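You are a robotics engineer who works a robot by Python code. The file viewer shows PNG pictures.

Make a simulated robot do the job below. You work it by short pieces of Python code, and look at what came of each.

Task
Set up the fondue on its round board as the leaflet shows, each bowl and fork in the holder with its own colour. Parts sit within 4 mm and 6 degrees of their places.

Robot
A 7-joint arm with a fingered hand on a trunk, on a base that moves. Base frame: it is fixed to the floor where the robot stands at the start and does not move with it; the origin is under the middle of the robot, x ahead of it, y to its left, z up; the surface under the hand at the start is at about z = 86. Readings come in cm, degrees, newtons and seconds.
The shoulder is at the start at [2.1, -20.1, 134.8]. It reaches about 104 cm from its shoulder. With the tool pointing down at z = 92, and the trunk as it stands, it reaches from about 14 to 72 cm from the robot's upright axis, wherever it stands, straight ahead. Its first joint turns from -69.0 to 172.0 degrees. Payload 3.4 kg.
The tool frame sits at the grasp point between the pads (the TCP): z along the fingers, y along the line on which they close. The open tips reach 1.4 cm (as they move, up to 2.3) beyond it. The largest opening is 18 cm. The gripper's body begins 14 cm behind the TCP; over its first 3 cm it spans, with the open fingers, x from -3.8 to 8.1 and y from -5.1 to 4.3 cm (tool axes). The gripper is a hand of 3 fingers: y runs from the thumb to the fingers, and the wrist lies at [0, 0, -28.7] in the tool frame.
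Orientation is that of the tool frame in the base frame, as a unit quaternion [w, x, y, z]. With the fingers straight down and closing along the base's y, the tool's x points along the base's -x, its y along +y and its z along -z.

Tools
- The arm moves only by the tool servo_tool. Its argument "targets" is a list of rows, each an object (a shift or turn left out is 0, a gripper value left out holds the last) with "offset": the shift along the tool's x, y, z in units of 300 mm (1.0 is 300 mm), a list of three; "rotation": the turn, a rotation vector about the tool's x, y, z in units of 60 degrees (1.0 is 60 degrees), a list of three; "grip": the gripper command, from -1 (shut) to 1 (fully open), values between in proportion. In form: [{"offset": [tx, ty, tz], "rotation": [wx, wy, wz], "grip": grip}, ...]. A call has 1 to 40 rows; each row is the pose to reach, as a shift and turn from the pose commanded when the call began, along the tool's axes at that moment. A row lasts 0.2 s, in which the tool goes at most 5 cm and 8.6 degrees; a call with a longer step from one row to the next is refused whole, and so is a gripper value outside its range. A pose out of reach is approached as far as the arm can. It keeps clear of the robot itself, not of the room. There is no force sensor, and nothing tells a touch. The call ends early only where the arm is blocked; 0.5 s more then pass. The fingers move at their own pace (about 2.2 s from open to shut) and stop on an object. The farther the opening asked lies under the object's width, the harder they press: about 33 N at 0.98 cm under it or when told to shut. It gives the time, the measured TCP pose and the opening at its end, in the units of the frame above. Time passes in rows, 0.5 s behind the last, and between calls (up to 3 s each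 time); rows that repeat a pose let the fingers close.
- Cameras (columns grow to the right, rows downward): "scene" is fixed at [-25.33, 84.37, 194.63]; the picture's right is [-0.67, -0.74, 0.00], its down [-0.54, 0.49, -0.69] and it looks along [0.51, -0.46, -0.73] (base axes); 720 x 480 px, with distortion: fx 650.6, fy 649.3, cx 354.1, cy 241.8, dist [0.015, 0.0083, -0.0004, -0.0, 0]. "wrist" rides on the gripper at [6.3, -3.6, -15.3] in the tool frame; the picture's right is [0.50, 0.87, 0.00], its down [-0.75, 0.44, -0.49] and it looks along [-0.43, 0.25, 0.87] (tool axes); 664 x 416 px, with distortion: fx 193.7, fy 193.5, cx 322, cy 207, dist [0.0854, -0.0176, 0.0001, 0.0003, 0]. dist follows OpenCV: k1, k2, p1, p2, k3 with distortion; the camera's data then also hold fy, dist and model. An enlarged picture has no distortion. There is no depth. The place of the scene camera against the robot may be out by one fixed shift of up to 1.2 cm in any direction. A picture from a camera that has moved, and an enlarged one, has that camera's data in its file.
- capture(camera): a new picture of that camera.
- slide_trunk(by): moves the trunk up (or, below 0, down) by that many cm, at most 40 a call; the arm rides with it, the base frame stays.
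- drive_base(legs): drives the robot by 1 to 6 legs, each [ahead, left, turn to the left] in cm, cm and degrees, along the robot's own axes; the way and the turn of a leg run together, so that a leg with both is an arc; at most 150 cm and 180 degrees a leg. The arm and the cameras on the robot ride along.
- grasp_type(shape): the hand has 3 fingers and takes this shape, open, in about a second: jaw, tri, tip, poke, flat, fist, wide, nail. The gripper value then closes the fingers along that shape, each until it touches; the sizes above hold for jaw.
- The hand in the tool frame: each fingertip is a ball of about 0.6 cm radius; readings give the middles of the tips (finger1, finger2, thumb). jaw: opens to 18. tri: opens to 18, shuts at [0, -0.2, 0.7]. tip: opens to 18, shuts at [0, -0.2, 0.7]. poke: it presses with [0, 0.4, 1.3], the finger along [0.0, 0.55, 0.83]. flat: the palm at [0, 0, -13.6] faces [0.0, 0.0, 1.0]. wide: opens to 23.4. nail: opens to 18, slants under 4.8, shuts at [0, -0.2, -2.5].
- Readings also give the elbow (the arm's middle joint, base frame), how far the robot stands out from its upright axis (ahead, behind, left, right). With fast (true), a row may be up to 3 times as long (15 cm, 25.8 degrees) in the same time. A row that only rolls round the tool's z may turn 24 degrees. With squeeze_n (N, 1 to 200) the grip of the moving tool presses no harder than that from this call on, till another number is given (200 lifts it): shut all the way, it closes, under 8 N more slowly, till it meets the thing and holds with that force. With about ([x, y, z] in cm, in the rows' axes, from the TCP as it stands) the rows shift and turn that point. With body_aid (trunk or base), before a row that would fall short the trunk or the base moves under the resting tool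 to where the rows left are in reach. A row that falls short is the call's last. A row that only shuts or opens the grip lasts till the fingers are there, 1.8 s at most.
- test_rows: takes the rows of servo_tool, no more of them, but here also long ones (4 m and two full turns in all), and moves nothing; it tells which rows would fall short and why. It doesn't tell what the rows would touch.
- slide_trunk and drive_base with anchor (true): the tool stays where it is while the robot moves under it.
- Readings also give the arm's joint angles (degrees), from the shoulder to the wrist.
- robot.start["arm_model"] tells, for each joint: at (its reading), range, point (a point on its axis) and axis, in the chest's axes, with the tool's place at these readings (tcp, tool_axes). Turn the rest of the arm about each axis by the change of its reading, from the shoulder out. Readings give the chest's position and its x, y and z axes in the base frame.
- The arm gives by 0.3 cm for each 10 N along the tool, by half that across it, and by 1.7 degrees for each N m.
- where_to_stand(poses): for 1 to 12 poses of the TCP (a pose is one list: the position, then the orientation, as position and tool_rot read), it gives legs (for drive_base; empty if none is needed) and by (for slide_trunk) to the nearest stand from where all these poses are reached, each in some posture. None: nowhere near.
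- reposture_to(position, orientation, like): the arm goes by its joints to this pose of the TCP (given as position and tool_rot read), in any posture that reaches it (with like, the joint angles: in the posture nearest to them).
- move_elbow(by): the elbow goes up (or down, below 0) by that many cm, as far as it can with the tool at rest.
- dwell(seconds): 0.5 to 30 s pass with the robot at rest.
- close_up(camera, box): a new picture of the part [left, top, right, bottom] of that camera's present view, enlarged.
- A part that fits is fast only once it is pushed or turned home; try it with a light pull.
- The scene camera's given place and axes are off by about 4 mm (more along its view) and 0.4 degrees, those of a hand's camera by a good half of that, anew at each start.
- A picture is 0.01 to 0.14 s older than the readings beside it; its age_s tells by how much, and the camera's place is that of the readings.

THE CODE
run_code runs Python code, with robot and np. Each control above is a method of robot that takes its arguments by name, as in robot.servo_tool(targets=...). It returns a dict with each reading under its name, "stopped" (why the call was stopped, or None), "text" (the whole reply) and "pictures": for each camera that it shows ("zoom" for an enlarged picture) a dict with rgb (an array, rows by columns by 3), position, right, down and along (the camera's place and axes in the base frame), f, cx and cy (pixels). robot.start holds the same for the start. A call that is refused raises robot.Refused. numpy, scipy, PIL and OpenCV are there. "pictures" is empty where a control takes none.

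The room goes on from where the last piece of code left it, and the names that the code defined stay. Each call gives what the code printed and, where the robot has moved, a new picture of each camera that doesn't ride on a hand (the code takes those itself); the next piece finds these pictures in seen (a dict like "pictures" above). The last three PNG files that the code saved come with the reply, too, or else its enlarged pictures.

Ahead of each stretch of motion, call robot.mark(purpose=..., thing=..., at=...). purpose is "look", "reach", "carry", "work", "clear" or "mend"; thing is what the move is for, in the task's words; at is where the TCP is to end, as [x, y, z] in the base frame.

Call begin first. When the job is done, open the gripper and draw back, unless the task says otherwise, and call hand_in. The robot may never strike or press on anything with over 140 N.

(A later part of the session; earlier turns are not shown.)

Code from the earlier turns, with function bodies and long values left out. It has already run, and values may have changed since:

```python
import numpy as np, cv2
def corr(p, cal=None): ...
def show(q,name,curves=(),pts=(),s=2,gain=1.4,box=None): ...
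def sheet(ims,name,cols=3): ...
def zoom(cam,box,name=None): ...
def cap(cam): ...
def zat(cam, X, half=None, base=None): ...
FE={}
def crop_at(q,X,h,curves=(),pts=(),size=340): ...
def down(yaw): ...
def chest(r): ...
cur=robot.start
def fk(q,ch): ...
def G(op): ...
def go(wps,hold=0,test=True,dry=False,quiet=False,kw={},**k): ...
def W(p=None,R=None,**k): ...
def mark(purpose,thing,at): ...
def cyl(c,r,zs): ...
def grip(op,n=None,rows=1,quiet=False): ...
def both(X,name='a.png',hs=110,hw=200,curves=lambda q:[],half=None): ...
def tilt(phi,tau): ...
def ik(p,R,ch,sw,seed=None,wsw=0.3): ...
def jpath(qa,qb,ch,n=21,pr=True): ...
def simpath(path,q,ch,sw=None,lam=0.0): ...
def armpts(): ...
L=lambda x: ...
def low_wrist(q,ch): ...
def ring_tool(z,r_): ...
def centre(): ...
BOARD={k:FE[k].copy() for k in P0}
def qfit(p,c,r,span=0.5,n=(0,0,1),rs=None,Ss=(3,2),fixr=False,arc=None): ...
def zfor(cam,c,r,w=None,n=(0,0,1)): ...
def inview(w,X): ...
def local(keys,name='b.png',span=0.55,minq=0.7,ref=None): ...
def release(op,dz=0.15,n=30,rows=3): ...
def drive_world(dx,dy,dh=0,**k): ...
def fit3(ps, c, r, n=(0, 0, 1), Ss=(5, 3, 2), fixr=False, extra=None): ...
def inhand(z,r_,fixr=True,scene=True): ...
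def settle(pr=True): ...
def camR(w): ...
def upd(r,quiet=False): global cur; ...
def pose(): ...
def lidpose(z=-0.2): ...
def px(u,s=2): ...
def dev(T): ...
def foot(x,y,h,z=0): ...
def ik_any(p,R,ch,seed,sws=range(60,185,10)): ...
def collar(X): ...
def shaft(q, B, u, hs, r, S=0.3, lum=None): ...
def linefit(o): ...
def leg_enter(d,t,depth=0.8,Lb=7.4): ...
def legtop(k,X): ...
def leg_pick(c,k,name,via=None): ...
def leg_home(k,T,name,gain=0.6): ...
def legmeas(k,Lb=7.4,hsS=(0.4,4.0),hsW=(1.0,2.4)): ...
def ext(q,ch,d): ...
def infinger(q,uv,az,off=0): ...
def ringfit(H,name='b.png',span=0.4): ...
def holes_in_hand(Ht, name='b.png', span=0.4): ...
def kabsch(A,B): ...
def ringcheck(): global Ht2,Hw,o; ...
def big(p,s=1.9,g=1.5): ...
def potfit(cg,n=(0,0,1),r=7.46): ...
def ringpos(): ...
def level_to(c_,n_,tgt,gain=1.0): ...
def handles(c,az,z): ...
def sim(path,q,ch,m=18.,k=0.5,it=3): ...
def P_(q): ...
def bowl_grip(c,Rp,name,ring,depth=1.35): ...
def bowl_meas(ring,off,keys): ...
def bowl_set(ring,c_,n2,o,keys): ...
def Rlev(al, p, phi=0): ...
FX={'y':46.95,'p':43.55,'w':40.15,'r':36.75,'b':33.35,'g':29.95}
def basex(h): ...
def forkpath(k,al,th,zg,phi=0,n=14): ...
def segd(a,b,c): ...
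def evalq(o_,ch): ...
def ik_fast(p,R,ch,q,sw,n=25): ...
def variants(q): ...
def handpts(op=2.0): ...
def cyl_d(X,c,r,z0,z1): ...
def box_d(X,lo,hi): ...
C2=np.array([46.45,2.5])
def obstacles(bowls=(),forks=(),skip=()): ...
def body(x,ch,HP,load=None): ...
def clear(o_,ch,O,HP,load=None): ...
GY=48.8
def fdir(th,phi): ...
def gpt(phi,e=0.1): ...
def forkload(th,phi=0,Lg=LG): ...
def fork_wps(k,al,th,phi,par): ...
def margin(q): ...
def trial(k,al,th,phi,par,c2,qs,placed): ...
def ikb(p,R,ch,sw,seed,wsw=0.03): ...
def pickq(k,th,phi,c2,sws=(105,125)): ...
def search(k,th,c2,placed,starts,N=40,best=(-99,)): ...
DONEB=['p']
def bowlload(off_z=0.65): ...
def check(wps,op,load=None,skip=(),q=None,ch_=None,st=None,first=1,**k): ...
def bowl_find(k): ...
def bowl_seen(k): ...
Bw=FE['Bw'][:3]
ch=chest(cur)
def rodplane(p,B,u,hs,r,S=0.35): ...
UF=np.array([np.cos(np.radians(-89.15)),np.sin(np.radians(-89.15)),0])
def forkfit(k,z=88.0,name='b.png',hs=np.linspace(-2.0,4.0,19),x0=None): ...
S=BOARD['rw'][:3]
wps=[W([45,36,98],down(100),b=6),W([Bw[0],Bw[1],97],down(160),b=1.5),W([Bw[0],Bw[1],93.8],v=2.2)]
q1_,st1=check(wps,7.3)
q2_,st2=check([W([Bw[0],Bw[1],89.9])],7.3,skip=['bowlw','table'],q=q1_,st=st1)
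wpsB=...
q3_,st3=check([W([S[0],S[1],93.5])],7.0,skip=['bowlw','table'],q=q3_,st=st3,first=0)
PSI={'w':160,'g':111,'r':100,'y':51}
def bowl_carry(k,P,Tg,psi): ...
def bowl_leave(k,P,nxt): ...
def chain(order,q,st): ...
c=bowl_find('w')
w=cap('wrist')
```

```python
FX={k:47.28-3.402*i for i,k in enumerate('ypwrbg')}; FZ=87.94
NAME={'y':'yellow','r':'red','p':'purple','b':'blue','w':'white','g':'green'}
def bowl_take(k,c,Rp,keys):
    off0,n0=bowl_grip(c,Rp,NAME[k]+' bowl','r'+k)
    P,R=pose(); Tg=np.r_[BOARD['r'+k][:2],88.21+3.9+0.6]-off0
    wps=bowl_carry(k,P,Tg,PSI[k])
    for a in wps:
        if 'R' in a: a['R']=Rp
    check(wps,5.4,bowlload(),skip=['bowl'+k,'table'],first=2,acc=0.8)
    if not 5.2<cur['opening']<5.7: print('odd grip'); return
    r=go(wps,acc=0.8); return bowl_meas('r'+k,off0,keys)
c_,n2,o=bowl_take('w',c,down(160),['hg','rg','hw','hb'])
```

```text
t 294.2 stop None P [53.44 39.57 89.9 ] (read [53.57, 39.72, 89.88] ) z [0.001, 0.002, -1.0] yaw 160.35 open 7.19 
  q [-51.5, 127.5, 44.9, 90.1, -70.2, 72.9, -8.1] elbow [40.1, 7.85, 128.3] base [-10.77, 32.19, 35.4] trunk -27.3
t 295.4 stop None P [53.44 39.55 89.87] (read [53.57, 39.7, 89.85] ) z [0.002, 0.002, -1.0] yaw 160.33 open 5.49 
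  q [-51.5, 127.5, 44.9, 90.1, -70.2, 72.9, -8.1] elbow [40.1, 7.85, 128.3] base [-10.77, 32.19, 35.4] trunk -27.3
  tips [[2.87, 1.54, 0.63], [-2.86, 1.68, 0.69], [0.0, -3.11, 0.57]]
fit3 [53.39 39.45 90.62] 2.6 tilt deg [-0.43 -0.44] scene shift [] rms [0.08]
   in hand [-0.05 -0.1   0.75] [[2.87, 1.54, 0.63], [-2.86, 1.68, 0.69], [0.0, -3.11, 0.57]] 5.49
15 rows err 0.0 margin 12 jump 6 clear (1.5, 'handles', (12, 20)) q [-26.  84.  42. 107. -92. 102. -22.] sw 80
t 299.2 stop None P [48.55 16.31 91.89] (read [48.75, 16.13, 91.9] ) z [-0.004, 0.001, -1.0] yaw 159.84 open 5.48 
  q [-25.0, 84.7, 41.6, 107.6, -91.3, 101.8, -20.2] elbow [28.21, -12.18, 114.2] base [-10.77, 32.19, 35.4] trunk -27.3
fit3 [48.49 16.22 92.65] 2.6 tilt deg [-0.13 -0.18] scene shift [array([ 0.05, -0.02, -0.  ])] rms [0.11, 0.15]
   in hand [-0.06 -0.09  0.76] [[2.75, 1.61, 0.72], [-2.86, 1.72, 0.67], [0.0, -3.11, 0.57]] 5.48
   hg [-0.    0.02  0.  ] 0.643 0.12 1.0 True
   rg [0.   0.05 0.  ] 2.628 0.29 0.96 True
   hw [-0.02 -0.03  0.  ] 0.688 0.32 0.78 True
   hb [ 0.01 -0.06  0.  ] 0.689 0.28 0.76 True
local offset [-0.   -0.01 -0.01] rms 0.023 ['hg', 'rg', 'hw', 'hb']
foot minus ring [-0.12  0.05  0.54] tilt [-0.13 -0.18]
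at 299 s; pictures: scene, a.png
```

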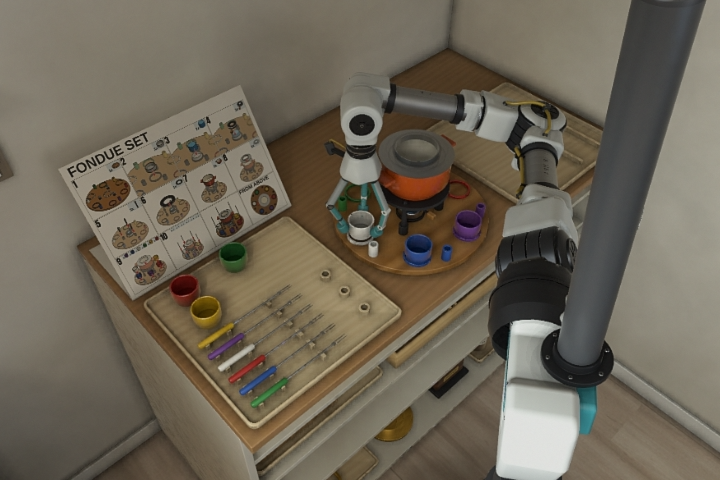

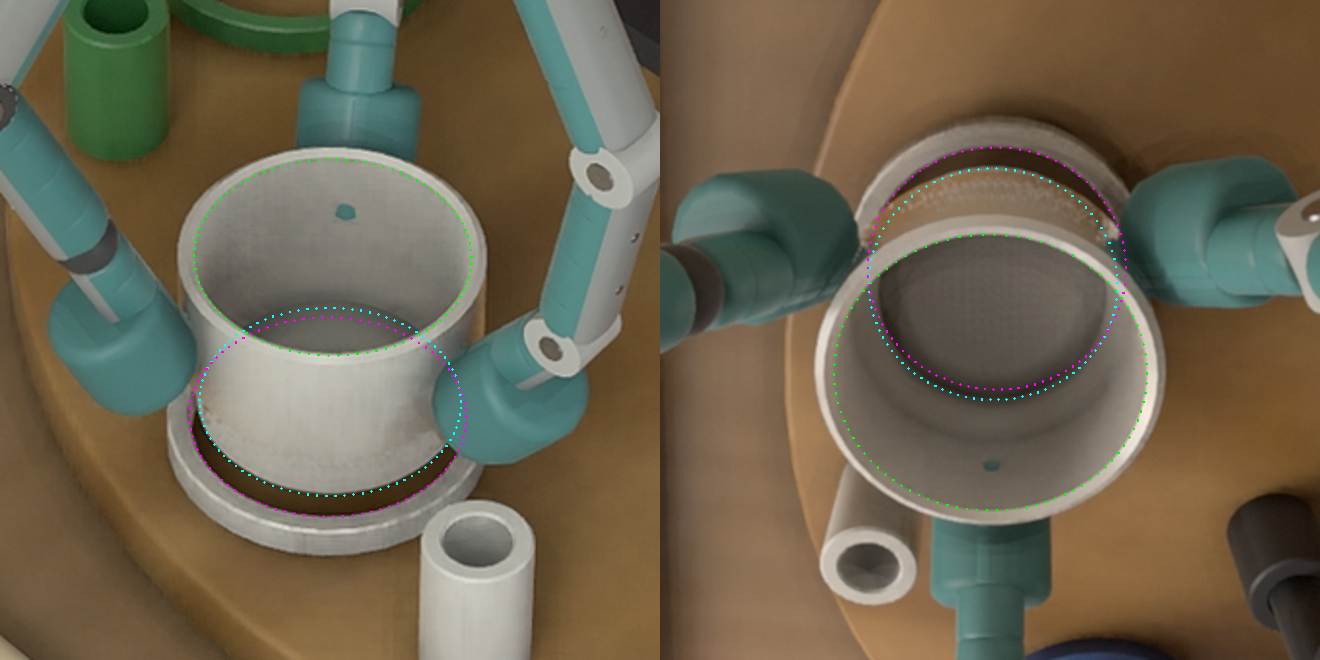

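```python
def bowl_set(ring,c_,n2,o,keys):
    S=BOARD[ring][:3]; dz=c_[2]-pose()[0][2]
    P2,R2=level_to(c_,n2,np.r_[S[:2],88.21+3.9+0.15]+o,0.7)
    r=go([W(P2,R2,v=0.35,b=0.1),W(P2-[0,0,0.15+0.59+0.06],v=0.45)],acc=0.4)
    return bowl_meas(ring,np.array([0,0,dz]),keys)
def bowl_next(k,c_,n2,o,nxt,Rn=None):
    d=c_-3.9*n2-o-BOARD['r'+k][:3]
    if d[2]>-0.35 or np.linalg.norm(d[:2])>0.25: print('not seated'); return
    P,R=pose(); mark('clear',NAME[k]+' bowl',[P[0],P[1],P[2]+3]); release(7.2,dz=0.1); DONEB.append(k)
    P,R=pose(); B=FE['B'+nxt][:3]; mark('reach',NAME[nxt]+' bowl',[B[0],B[1],89.9]); wps=bowl_leave(k,P,nxt)
    if Rn is not None: wps[-2]['R']=Rn
    check(wps,7.2,skip=['bowl'+k,'table'],first=0)
    if go(wps) is None: return
    bowl_seen(k).save('c.png'); return bowl_find(nxt)
c_,n2,o=bowl_set('rw',c_,n2,o,['hg','rg','hw','hb'])
c=bowl_next('w',c_,n2,o,'g')
```

```text
t 300.3 stop None P [48.68 16.23 90.69] (read [48.74, 16.3, 90.94] ) z [-0.005, 0.0, -1.0] yaw 159.79 open 5.44 
  q [-25.5, 84.4, 40.5, 107.6, -92.0, 100.4, -20.3] elbow [28.2, -12.18, 113.91] base [-10.77, 32.19, 35.4] trunk -27.3
fit3 [48.63 16.15 91.46] 2.6 tilt deg [0.15 0.16] scene shift [array([ 0.06,  0.04, -0.01])] rms [0.15, 0.17]
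   in hand [-0.05 -0.08  0.77] [[2.75, 1.57, 0.62], [-2.87, 1.63, 0.72], [0.0, -3.11, 0.57]] 5.44
   hg [ 0.05 -0.07  0.  ] 0.641 0.15 1.0 True
   rg [ 0.04 -0.02  0.  ] 2.62 0.32 0.97 True
   hw [ 0.13 -0.14  0.  ] 0.638 0.19 0.93 True
   hb [ 0.1  -0.14  0.  ] 0.692 0.26 0.88 True
local offset [ 0.06 -0.11 -0.06] rms 0.023 ['hg', 'rg', 'hw', 'hb']
foot minus ring [-0.06  0.06 -0.59] tilt [0.15 0.16]
t 301.9 stop None P [48.54 16.17 90.62] (read [48.63, 16.21, 90.7] ) z [-0.002, -0.001, -1.0] yaw 159.74 open 7.13 
  q [-25.5, 84.3, 40.5, 107.8, -92.1, 100.4, -20.3] elbow [27.98, -12.21, 113.55] base [-10.77, 32.19, 35.4] trunk -27.3
13 rows err 0.0 margin 11 jump 8 clear (1.3, 'hw', (0, 11)) q [-53. 136.  42.  70. -60.  76.  27.] sw 118
t 305.0 stop None P [61.11 41.66 93.97] (read [61.15, 41.68, 94.03] ) z [0.0, 0.001, -1.0] yaw 111.1 open 7.13 
  q [-52.2, 136.2, 41.5, 71.2, -60.0, 75.7, 28.1] elbow [40.62, 13.48, 130.52] base [-10.76, 32.19, 35.4] trunk -27.3
placed w [-0.03  0.05  0.  ] 2.599 (0.28, np.float64(1.0))
g [60.98 41.47 90.51] 2.593 (0.15, np.float64(1.0)) TCP [61.11 41.66 93.97]
at 305 s; pictures: scene, a.png, c.png, b.png
```

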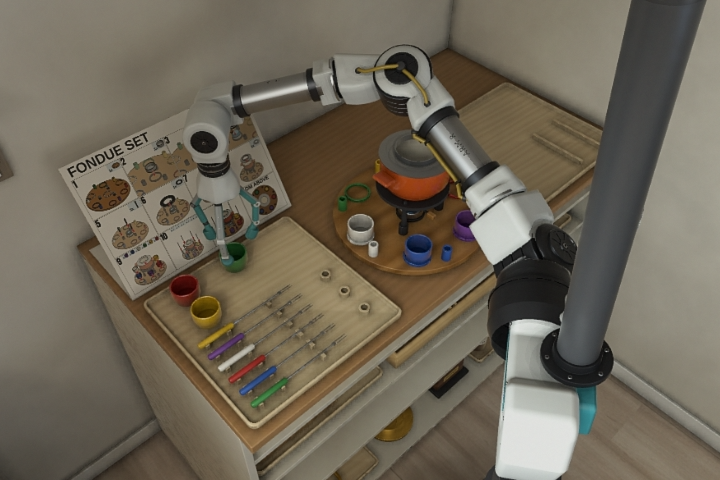

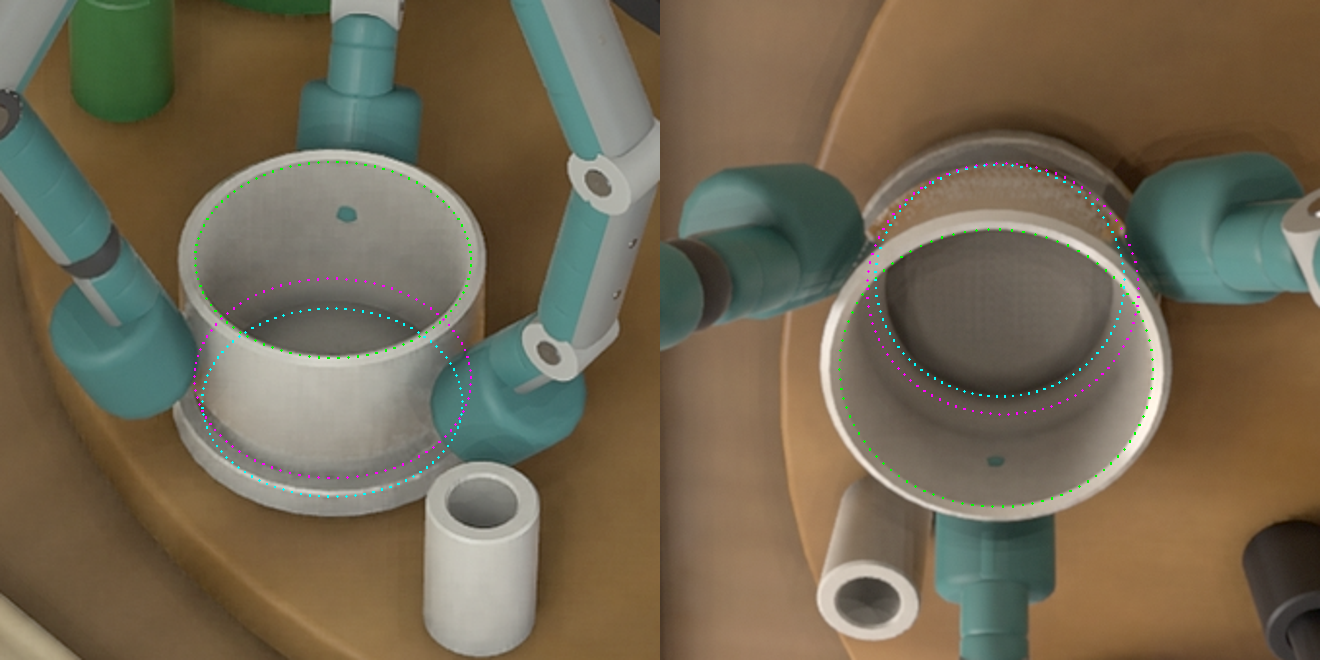

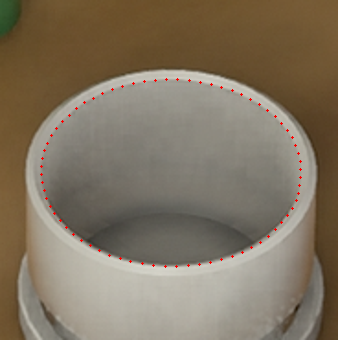

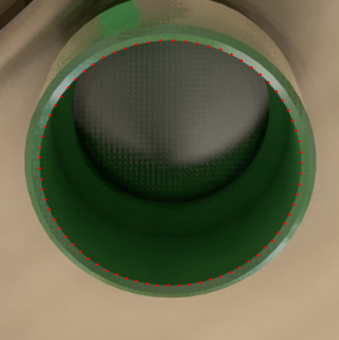

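```python
w=cap('wrist'); show(corr(w),'w.png',s=2,gain=1.2)
sc=corr(cap('scene'))
```

```text
at 305 s; pictures: w.png
```

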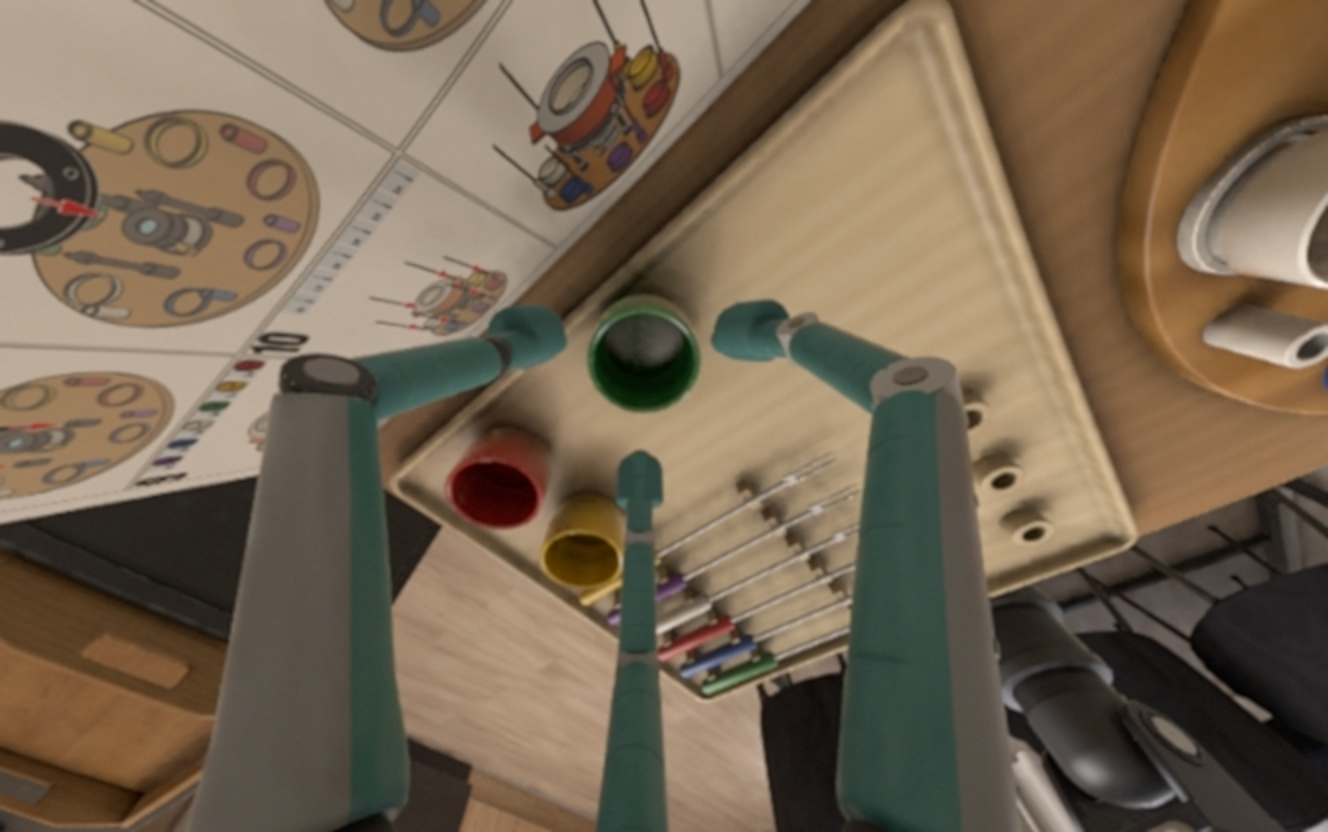

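```python
za=zoom('wrist',[238,0,352,110]); big(za,2.0,1.0).save('a.png')
zb_=zoom('wrist',[130,75,250,175]); big(zb_,2.0,1.0).save('b.png')
```

```text
at 305 s; pictures: a.png, b.png
```

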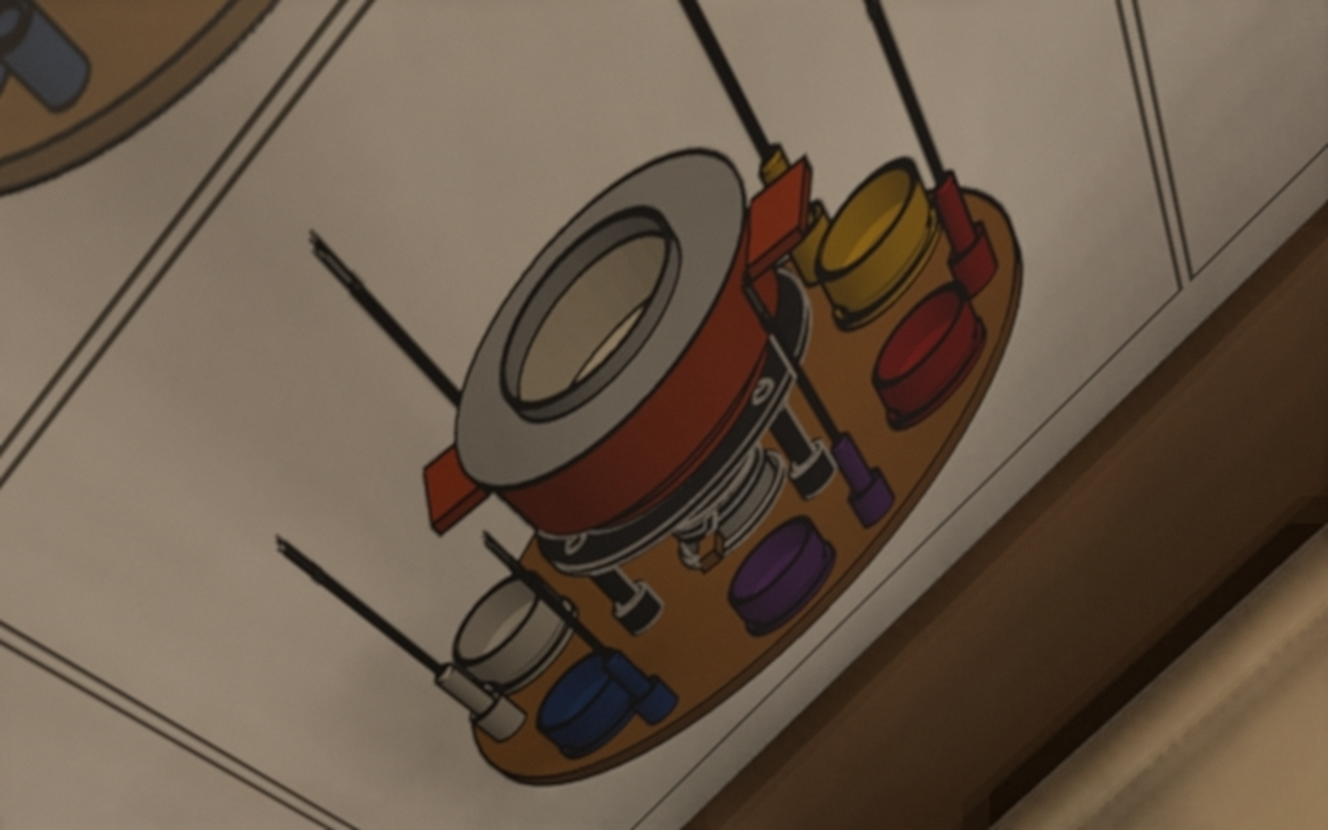

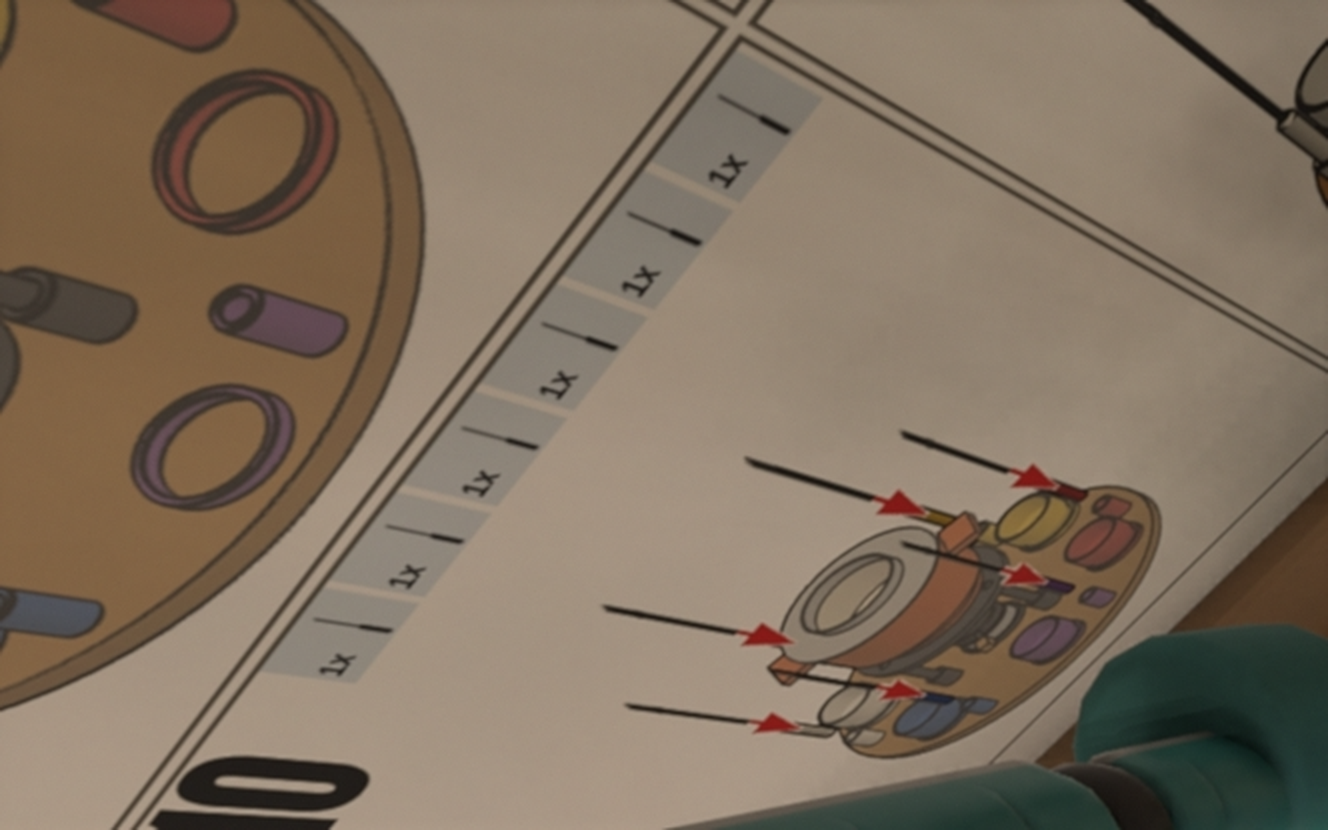

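```python
c_,n2,o=bowl_take('g',c,down(111),['hg','hy','ry','hw'])
```

```text
t 306.4 stop None P [61.01 41.7  89.85] (read [61.16, 41.7, 89.74] ) z [0.0, -0.002, -1.0] yaw 111.03 open 7.13 
  q [-55.9, 135.5, 41.9, 72.2, -61.8, 72.0, 29.0] elbow [41.11, 13.08, 128.18] base [-10.77, 32.19, 35.4] trunk -27.3
t 307.9 stop None P [61.   41.71 89.85] (read [61.16, 41.71, 89.74] ) z [0.0, -0.002, -1.0] yaw 111.06 open 5.39 
  q [-55.9, 135.5, 41.9, 72.2, -61.8, 72.0, 29.0] elbow [41.11, 13.08, 128.18] base [-10.77, 32.19, 35.4] trunk -27.3
  tips [[2.85, 1.54, 0.71], [-2.82, 1.6, 0.75], [-0.07, -3.21, 0.64]]
fit3 [60.94 41.72 90.64] 2.6 tilt deg [-0.61 -0.1 ] scene shift [] rms [0.12]
   in hand [-0.07  0.    0.79] [[2.85, 1.54, 0.71], [-2.82, 1.6, 0.75], [-0.07, -3.21, 0.64]] 5.39
19 rows err 0.0 margin 10 jump 4 clear (2.2, 'hg', (14, 53)) q [-20.  88.  33.  82. -93.  98.   5.] sw 84
t 312.4 stop None P [59.29  7.35 92.05] (read [59.42, 7.43, 91.98] ) z [-0.002, -0.002, -1.0] yaw 111.08 open 5.4 
  q [-18.2, 87.9, 33.0, 83.5, -93.5, 99.0, 6.5] elbow [29.2, -11.43, 115.75] base [-10.77, 32.19, 35.4] trunk -27.3
fit3 [59.65  7.09 92.85] 2.6 tilt deg [-2.49 -0.19] scene shift [array([-0.74,  0.62, -0.01])] rms [0.23, 0.85]
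   in hand [ 0.35 -0.27  0.8 ] [[2.73, 1.62, 0.78], [-2.87, 1.74, 0.7], [0.06, -3.22, 0.73]] 5.4
   hg [-0.07 -0.02  0.  ] 0.641 0.1 1.0 True
   hy [-0.04 -0.11  0.  ] 0.645 0.15 1.0 True
   ry [-0.04 -0.09  0.  ] 2.639 0.25 0.99 True
   hw [-0.13 -0.07  0.  ] 0.629 0.39 1.0 True
local offset [-0.03 -0.09  0.05] rms 0.015 ['hg', 'hy', 'ry', 'hw']
foot minus ring [ 0.51 -0.28  0.7 ] tilt [-2.49 -0.19]
at 312 s; pictures: scene, a.png
```

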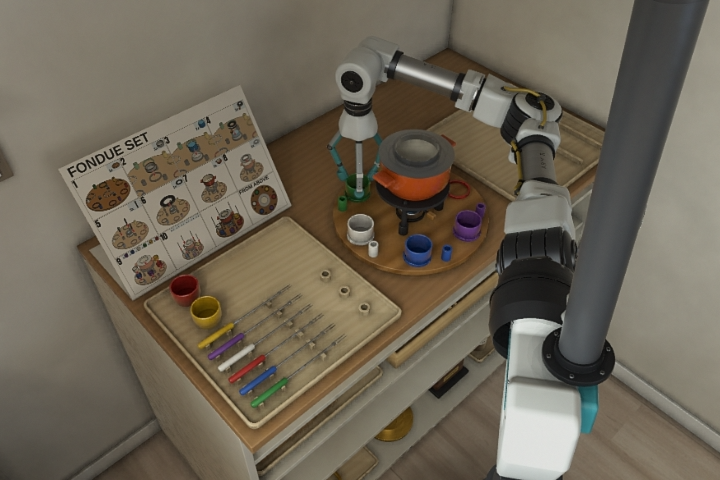

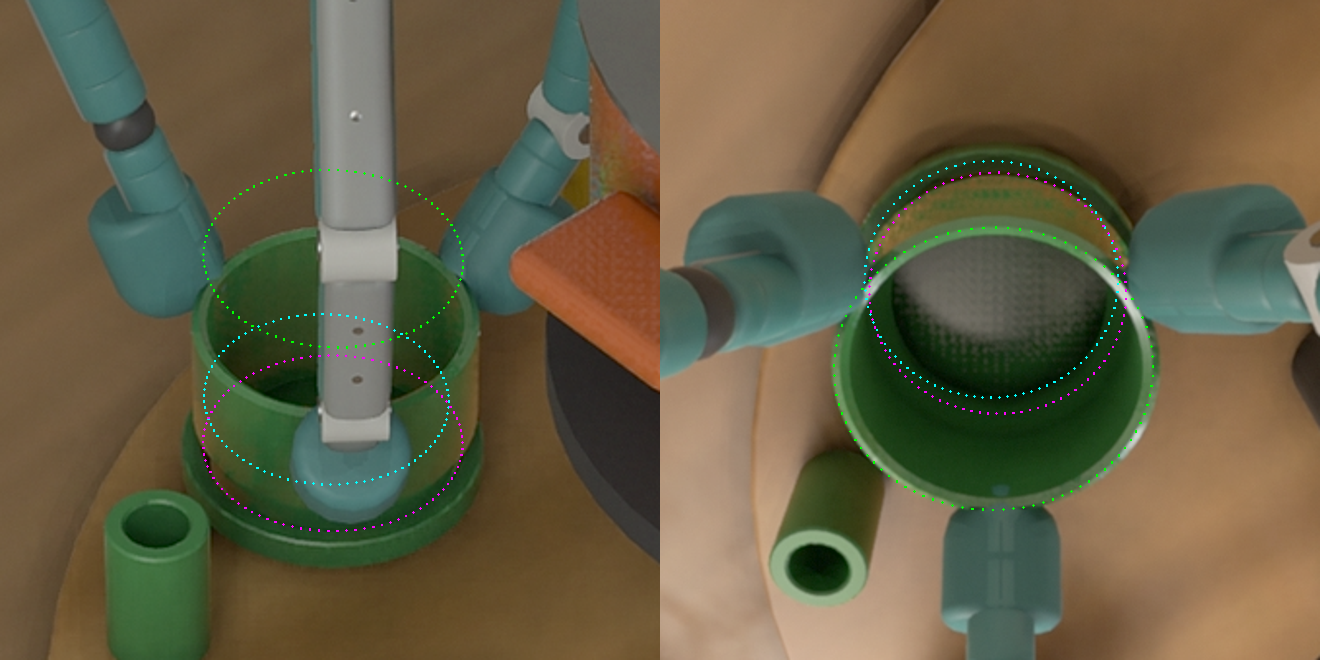

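```python
P,R=pose(); S=BOARD['rg'][:3]
c_,n2,o=bowl_meas('rg',np.array([0,0,91.6-P[2]]),['hg','hy','ry','hw'])
print(cur['fingertips'],P)
```

```text
fit3 [59.22  7.43 91.59] 2.6 tilt deg [-0.01  0.27] scene shift [array([ 0.12,  0.01, -0.1 ])] rms [0.09, 0.16]
   in hand [-0.07  0.07 -0.47] [[2.73, 1.62, 0.78], [-2.87, 1.74, 0.7], [0.06, -3.22, 0.73]] 5.4
   hg [-0.07 -0.02  0.  ] 0.641 0.09 1.0 True
   hy [-0.04 -0.11  0.  ] 0.645 0.15 1.0 True
   ry [-0.04 -0.09  0.  ] 2.639 0.25 0.99 True
   hw [-0.13 -0.07  0.  ] 0.629 0.4 1.0 True
local offset [-0.03 -0.09  0.05] rms 0.015 ['hg', 'hy', 'ry', 'hw']
foot minus ring [-0.09  0.03 -0.58] tilt [-0.01  0.27]
[[2.73, 1.62, 0.78], [-2.87, 1.74, 0.7], [0.06, -3.22, 0.73]] [59.29  7.35 92.05]
at 312 s; pictures: a.png
```

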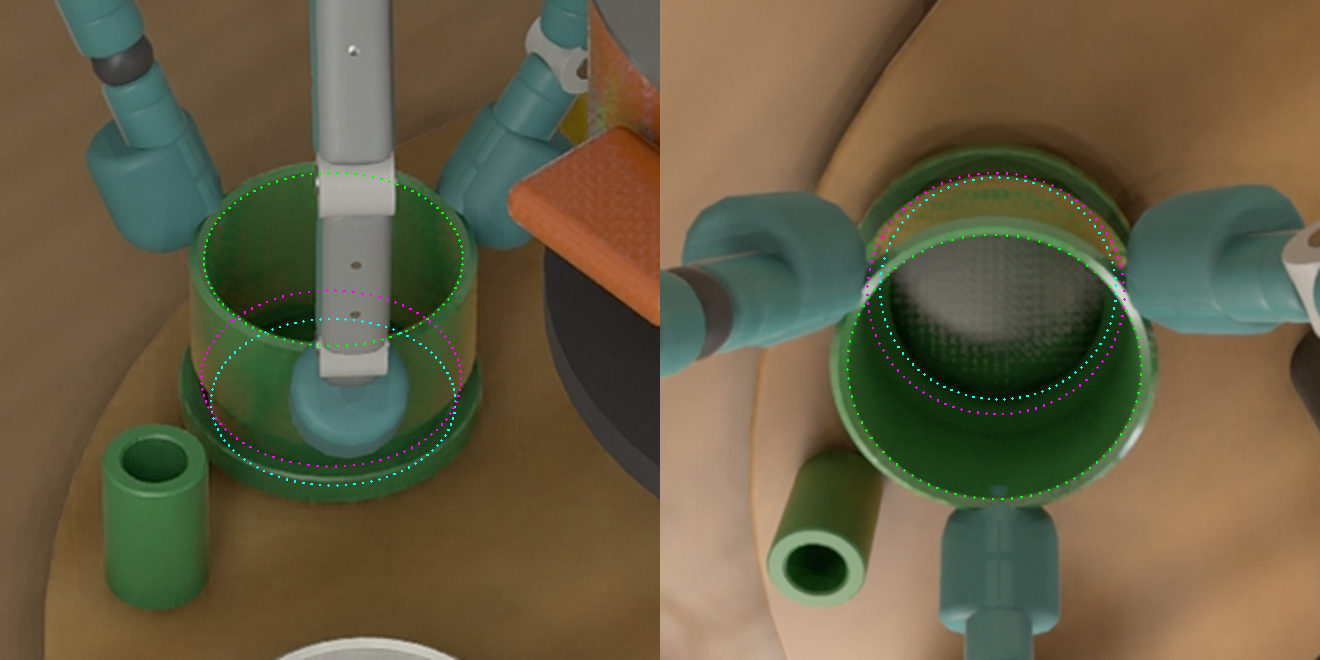

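```python
Rr=tilt(75,7)*down(100)
c=bowl_next('g',c_,n2,o,'r',Rr)
```

```text
t 314.0 stop None P [59.19  7.36 91.78] (read [59.43, 7.31, 91.92] ) z [-0.004, -0.003, -1.0] yaw 111.03 open 7.17 
  q [-18.2, 87.8, 32.9, 83.5, -93.5, 99.0, 6.5] elbow [29.2, -11.43, 115.75] base [-10.77, 32.19, 35.4] trunk -27.3
17 rows err 0.0 margin 1 jump 6 clear (1.7, 'bowlr', (16, 0)) q [-59. 146.  46.  64. -55.  69.  42.] sw 119
t 318.0 stop None P [60.17 54.25 94.25] (read [60.31, 54.19, 94.22] ) z [0.029, 0.124, -0.992] yaw 99.96 open 7.17 
  q [-56.6, 146.2, 44.8, 65.5, -53.6, 69.0, 42.8] elbow [40.87, 20.28, 129.87] base [-10.77, 32.19, 35.4] trunk -27.3
placed g [-0.04 -0.01  0.  ] 2.595 (0.15, np.float64(1.0))
r [60.   54.24 90.51] 2.599 (0.13, np.float64(1.0)) TCP [60.17 54.25 94.25]
at 318 s; pictures: scene, c.png, b.png
```

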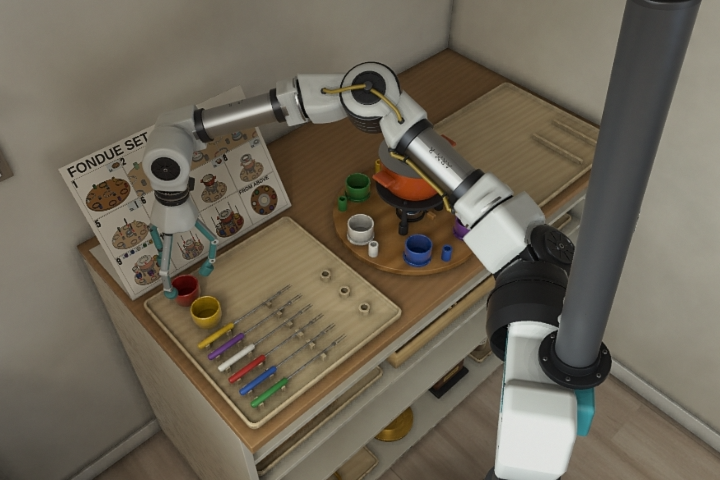

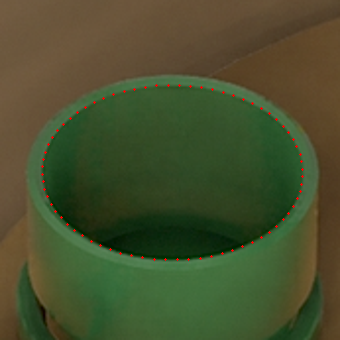

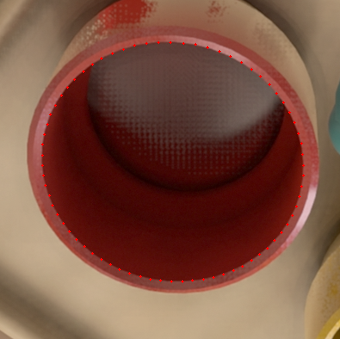

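```python
def bowl_grip(c,Rp,name,ring,depth=2.15):
    zt_=Rp.apply([0,0,1]); Pg=np.array(c)+[0,0,-depth]-0.7*zt_
    r=go([W(Pg+[0,0,2.5],Rp,v=1.8,b=0.8),W(Pg,v=1.8)])
    r=grip(5.1,24)
    P,R=pose(); off0,n0=inhand(c[2]-P[2],2.6,scene=False)
    mark('carry',name,np.r_[BOARD[ring][:2],91.52]-off0)
    return off0,n0
off0,n0=bowl_grip(c,Rr,'red bowl','rr')
P,R=pose(); Tg=np.r_[BOARD['rr'][:2],88.21+3.9+0.6]-off0
wps=bowl_carry('r',P,Tg,100); wps[1]['R']=Rr
bl=bowlload(); bl[:,2]-=0.8
check(wps+[W(Tg-[0,0,1.2])],5.4,bl,skip=['bowlr','table'],first=2,acc=0.8); go(wps,acc=0.8,dry=True)
```

```text
t 319.4 stop None P [59.92 54.21 89.04] (read [60.06, 54.16, 89.17] ) z [0.035, 0.119, -0.992] yaw 99.93 open 7.17 
  q [-60.0, 146.4, 43.1, 66.7, -54.4, 63.7, 43.5] elbow [41.73, 20.8, 128.06] base [-10.77, 32.19, 35.4] trunk -27.3
t 320.9 stop None P [59.93 54.2  88.99] (read [60.07, 54.15, 89.12] ) z [0.035, 0.12, -0.992] yaw 99.94 open 5.44 
  q [-60.0, 146.4, 43.0, 66.8, -54.5, 63.6, 43.5] elbow [41.66, 20.68, 127.78] base [-10.77, 32.19, 35.4] trunk -27.3
  tips [[2.83, 1.59, 0.65], [-2.76, 1.62, 0.81], [-0.04, -3.23, 0.62]]
fit3 [59.84 54.27 90.55] 2.6 tilt deg [-0.65  0.56] scene shift [] rms [0.1]
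   in hand [-0.09  0.07  1.56] [[2.83, 1.59, 0.65], [-2.76, 1.62, 0.81], [-0.04, -3.23, 0.62]] 5.44
35 rows err 0.47 margin 0 jump 39 clear (1.3, 'hr', (32, 24)) q [ 80. 126. -85.  93. -74.  80.  -9.] sw 100
34 rows; TEST: every row is in reach
fingertips at the last pose, as now bent (base frame): [[43.9, -14.2, 90.3], [42.9, -8.7, 90.9], [48.1, -10.7, 91.0]]
at 321 s; pictures: scene, 1496_zoom.png
```

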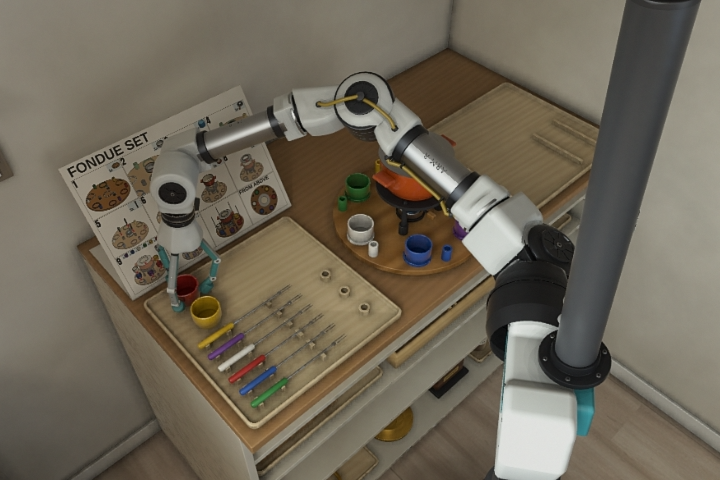

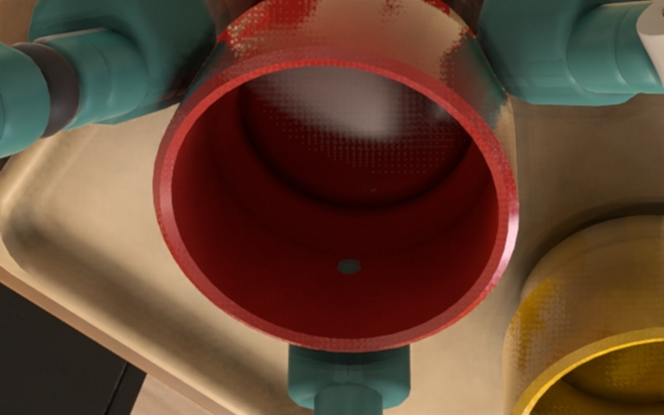

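```python
r=go(wps,acc=0.8)
c_,n2,o=bowl_meas('rr',off0,['hr','hp','hy','ry'])
```

```text
t 330.2 stop None P [ 44.91 -11.35  91.41] (read [44.81, -11.44, 91.45] ) z [0.034, 0.112, -0.993] yaw 100.38 open 5.41 
  q [73.2, 127.1, -80.5, 94.2, -71.0, 78.1, -8.9] elbow [8.45, -19.14, 124.61] base [-10.77, 32.19, 35.4] trunk -27.3
fit3 [ 44.9  -11.23  93.01] 2.6 tilt deg [0.41 1.61] scene shift [array([ 0.04,  0.02, -0.13])] rms [0.1, 0.18]
   in hand [-0.01  0.12  1.6 ] [[2.8, 1.61, 0.57], [-2.73, 1.67, 0.76], [0.01, -3.26, 0.65]] 5.41
   hr [ 0.06 -0.13  0.  ] 0.645 0.12 1.0 True
   hp [ 0.01 -0.11  0.  ] 0.635 0.19 1.0 True
   hy [ 0.14 -0.07  0.  ] 0.643 0.35 0.93 True
   ry [ 0.1  -0.09  0.  ] 2.645 0.25 0.99 True
local offset [ 0.07 -0.15  0.07] rms 0.006 ['hr', 'hp', 'hy', 'ry']
foot minus ring [ 0.51 -0.1   0.83] tilt [0.41 1.61]
at 330 s; pictures: scene, a.png
```

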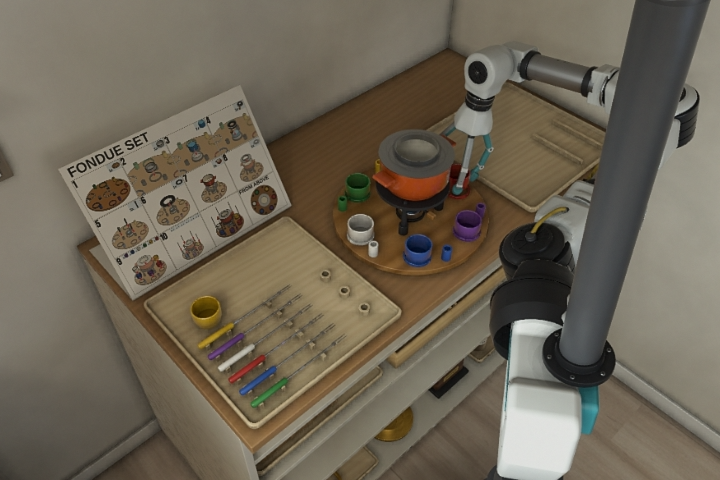

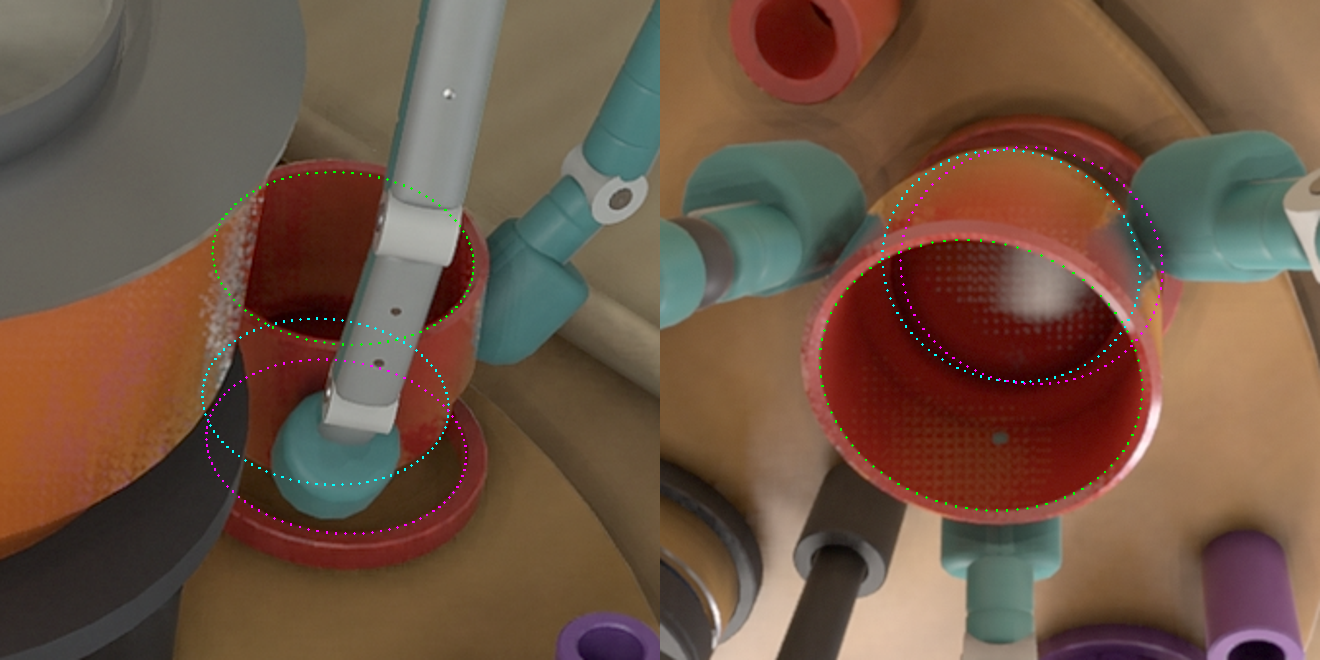

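```python
def bowl_set(ring,c_,n2,o,keys):
    S=BOARD[ring][:3]; dz=c_[2]-pose()[0][2]
    P2,R2=level_to(c_,n2,np.r_[S[:2],88.21+3.9+0.3]+o,0.7)
    r=go([W(P2,R2,v=0.35,b=0.12),W(P2-[0,0,0.3+0.59+0.06],v=0.45)],acc=0.4)
    return bowl_meas(ring,np.array([0,0,dz]),keys)
c_,n2,o=bowl_set('rr',c_,n2,o,['hr','hp','hy','ry'])
```

```text
t 331.8 stop None P [ 44.29 -11.12  89.88] (read [44.44, -11.26, 89.92] ) z [0.038, 0.135, -0.99] yaw 100.53 open 5.39 
  q [74.3, 127.6, -83.4, 94.6, -70.3, 76.1, -10.1] elbow [7.68, -18.89, 124.08] base [-10.77, 32.19, 35.4] trunk -27.3
fit3 [ 44.26 -11.05  91.49] 2.6 tilt deg [0.24 0.27] scene shift [array([ 0.21, -0.18,  0.  ])] rms [0.12, 0.28]
   in hand [-0.03  0.07  1.61] [[2.8, 1.61, 0.57], [-2.73, 1.67, 0.76], [0.01, -3.26, 0.65]] 5.39
   hr [-0.11 -0.03  0.  ] 0.638 0.09 1.0 True
   hp [ 0.01 -0.08  0.  ] 0.628 0.26 1.0 True
   hy [-0.15 -0.08  0.  ] 0.636 0.32 0.82 True
   ry [-0.13 -0.04  0.  ] 2.622 0.25 1.0 True
local offset [-0.09  0.01 -0.08] rms 0.009 ['hr', 'hp', 'hy', 'ry']
foot minus ring [ 0.04  0.01 -0.54] tilt [0.24 0.27]
at 332 s; pictures: scene, a.png
```

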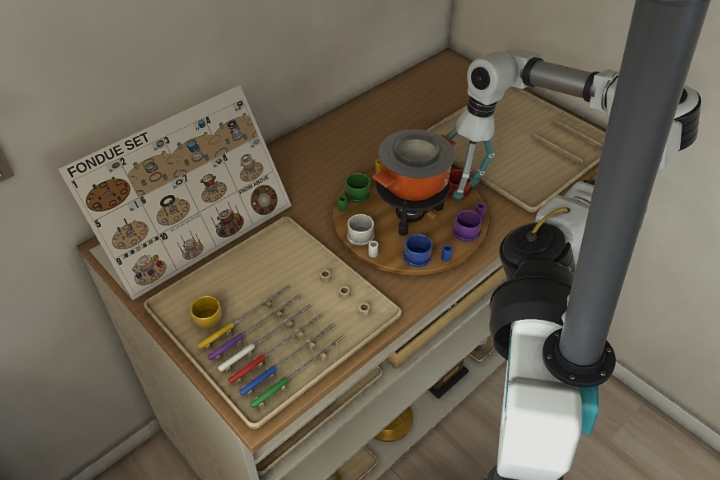

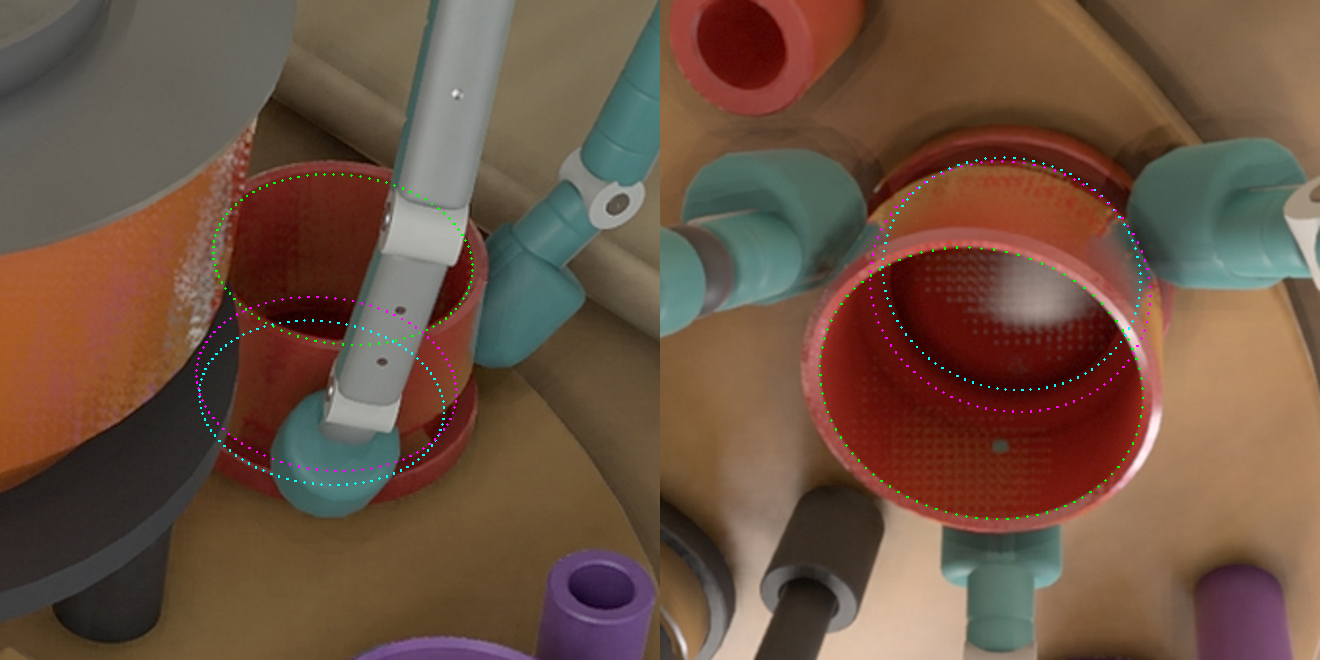

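```python
PSI['y']=72; Ry=tilt(70,4)*down(72)
def bowl_leave(k,P,nxt):
    B=FE['B'+nxt][:3]; R_=down(PSI[nxt]); end=[W([B[0],B[1],97.3],R_,b=1.5),W([B[0],B[1],93.8],v=2.2)]
    return [W(P+[0,-0.05,3.8],v=2,b=0.8),W(P+[-0.3,-2.6,7],b=2),W([P[0]-0.3,P[1]-2.6,111],b=4),W([50,24,110.8],tilt(70,4)*down(80),b=7)]+end
c=bowl_next('r',c_,n2,o,'y',Ry)
```

```text
t 333.7 stop None P [ 44.39 -11.23  89.94] (read [44.41, -11.3, 90.06] ) z [0.036, 0.134, -0.99] yaw 100.53 open 7.14 
  q [74.2, 127.6, -83.3, 94.5, -70.2, 76.2, -10.1] elbow [7.68, -18.89, 124.08] base [-10.77, 32.19, 35.4] trunk -27.3
26 rows err 0.0 margin 0 jump 11 clear (1.1, 'hr', (0, 23)) q [-54. 146.  45.  78. -58.  68.  82.] sw 121
t 339.5 stop None P [52.26 54.08 93.97] (read [52.41, 54.08, 94.09] ) z [0.023, 0.066, -0.998] yaw 71.89 open 7.16 
  q [-51.0, 146.6, 42.9, 79.7, -56.5, 67.4, 82.6] elbow [39.93, 19.88, 132.61] base [-10.76, 32.19, 35.4] trunk -27.3
placed r [ 0.06 -0.02  0.  ] 2.611 (0.52, np.float64(0.22))
y [52.28 54.05 90.51] 2.589 (0.11, np.float64(1.0)) TCP [52.26 54.08 93.97]
at 340 s; pictures: scene, c.png, b.png
```

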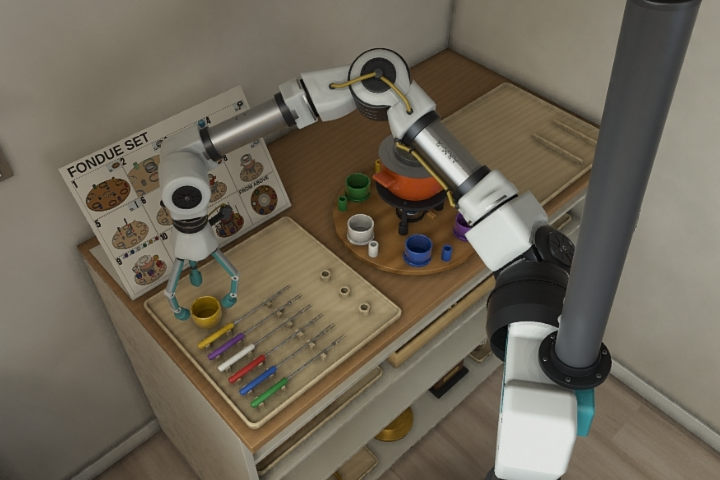

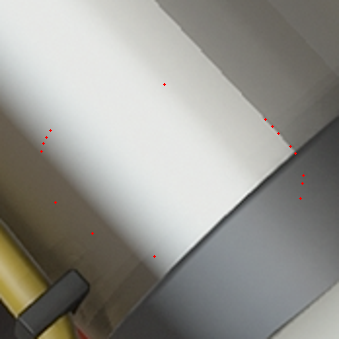

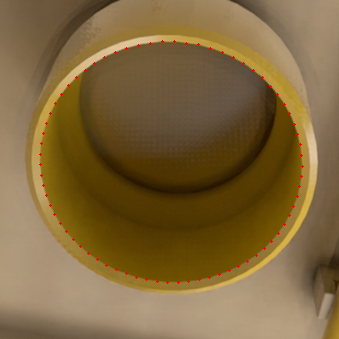

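```python
off0,n0=bowl_grip(c,Ry,'yellow bowl','ry')
P,R=pose(); Tg=np.r_[BOARD['ry'][:2],88.21+3.9+0.6]-off0
wps=bowl_carry('y',P,Tg,72); wps[1]['R']=Ry
qa,_=check(wps+[W(Tg-[0,0,1.2])],5.4,bl,skip=['bowly','table'],first=2,acc=0.8); print(fk(qa,ch)[2][3]); go(wps,acc=0.8,dry=True)
```

```text
t 341.0 stop None P [52.52 54.05 89.04] (read [52.59, 53.94, 89.11] ) z [0.025, 0.066, -0.997] yaw 71.84 open 7.16 
  q [-55.9, 146.4, 42.8, 80.1, -59.2, 62.9, 83.5] elbow [40.75, 20.49, 130.52] base [-10.77, 32.19, 35.4] trunk -27.3
t 342.5 stop None P [52.52 54.06 89.02] (read [52.58, 53.94, 89.09] ) z [0.025, 0.066, -0.997] yaw 71.83 open 5.44 
  q [-55.9, 146.4, 42.8, 80.1, -59.2, 62.9, 83.6] elbow [40.75, 20.49, 130.52] base [-10.77, 32.19, 35.4] trunk -27.3
  tips [[2.65, 1.48, 0.71], [-2.89, 1.63, 0.76], [0.08, -3.15, 0.58]]
fit3 [52.51 54.2  90.6 ] 2.6 tilt deg [0.3  0.72] scene shift [] rms [0.07]
   in hand [-0.01  0.15  1.58] [[2.65, 1.48, 0.71], [-2.89, 1.63, 0.76], [0.08, -3.15, 0.58]] 5.44
29 rows err 0.0 margin 0 jump 7 clear (1.4, 'pot', (25, 17)) q [ -31.   71.   61.   76. -107.  107.   23.] sw 65
[ 22.81 -14.43 107.77]
28 rows; TEST: every row is in reach
fingertips at the last pose, as now bent (base frame): [[55.2, -8.4, 90.3], [56.8, -3.0, 90.7], [60.5, -7.3, 90.6]]
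at 342 s; pictures: scene, 1549_zoom.png
```

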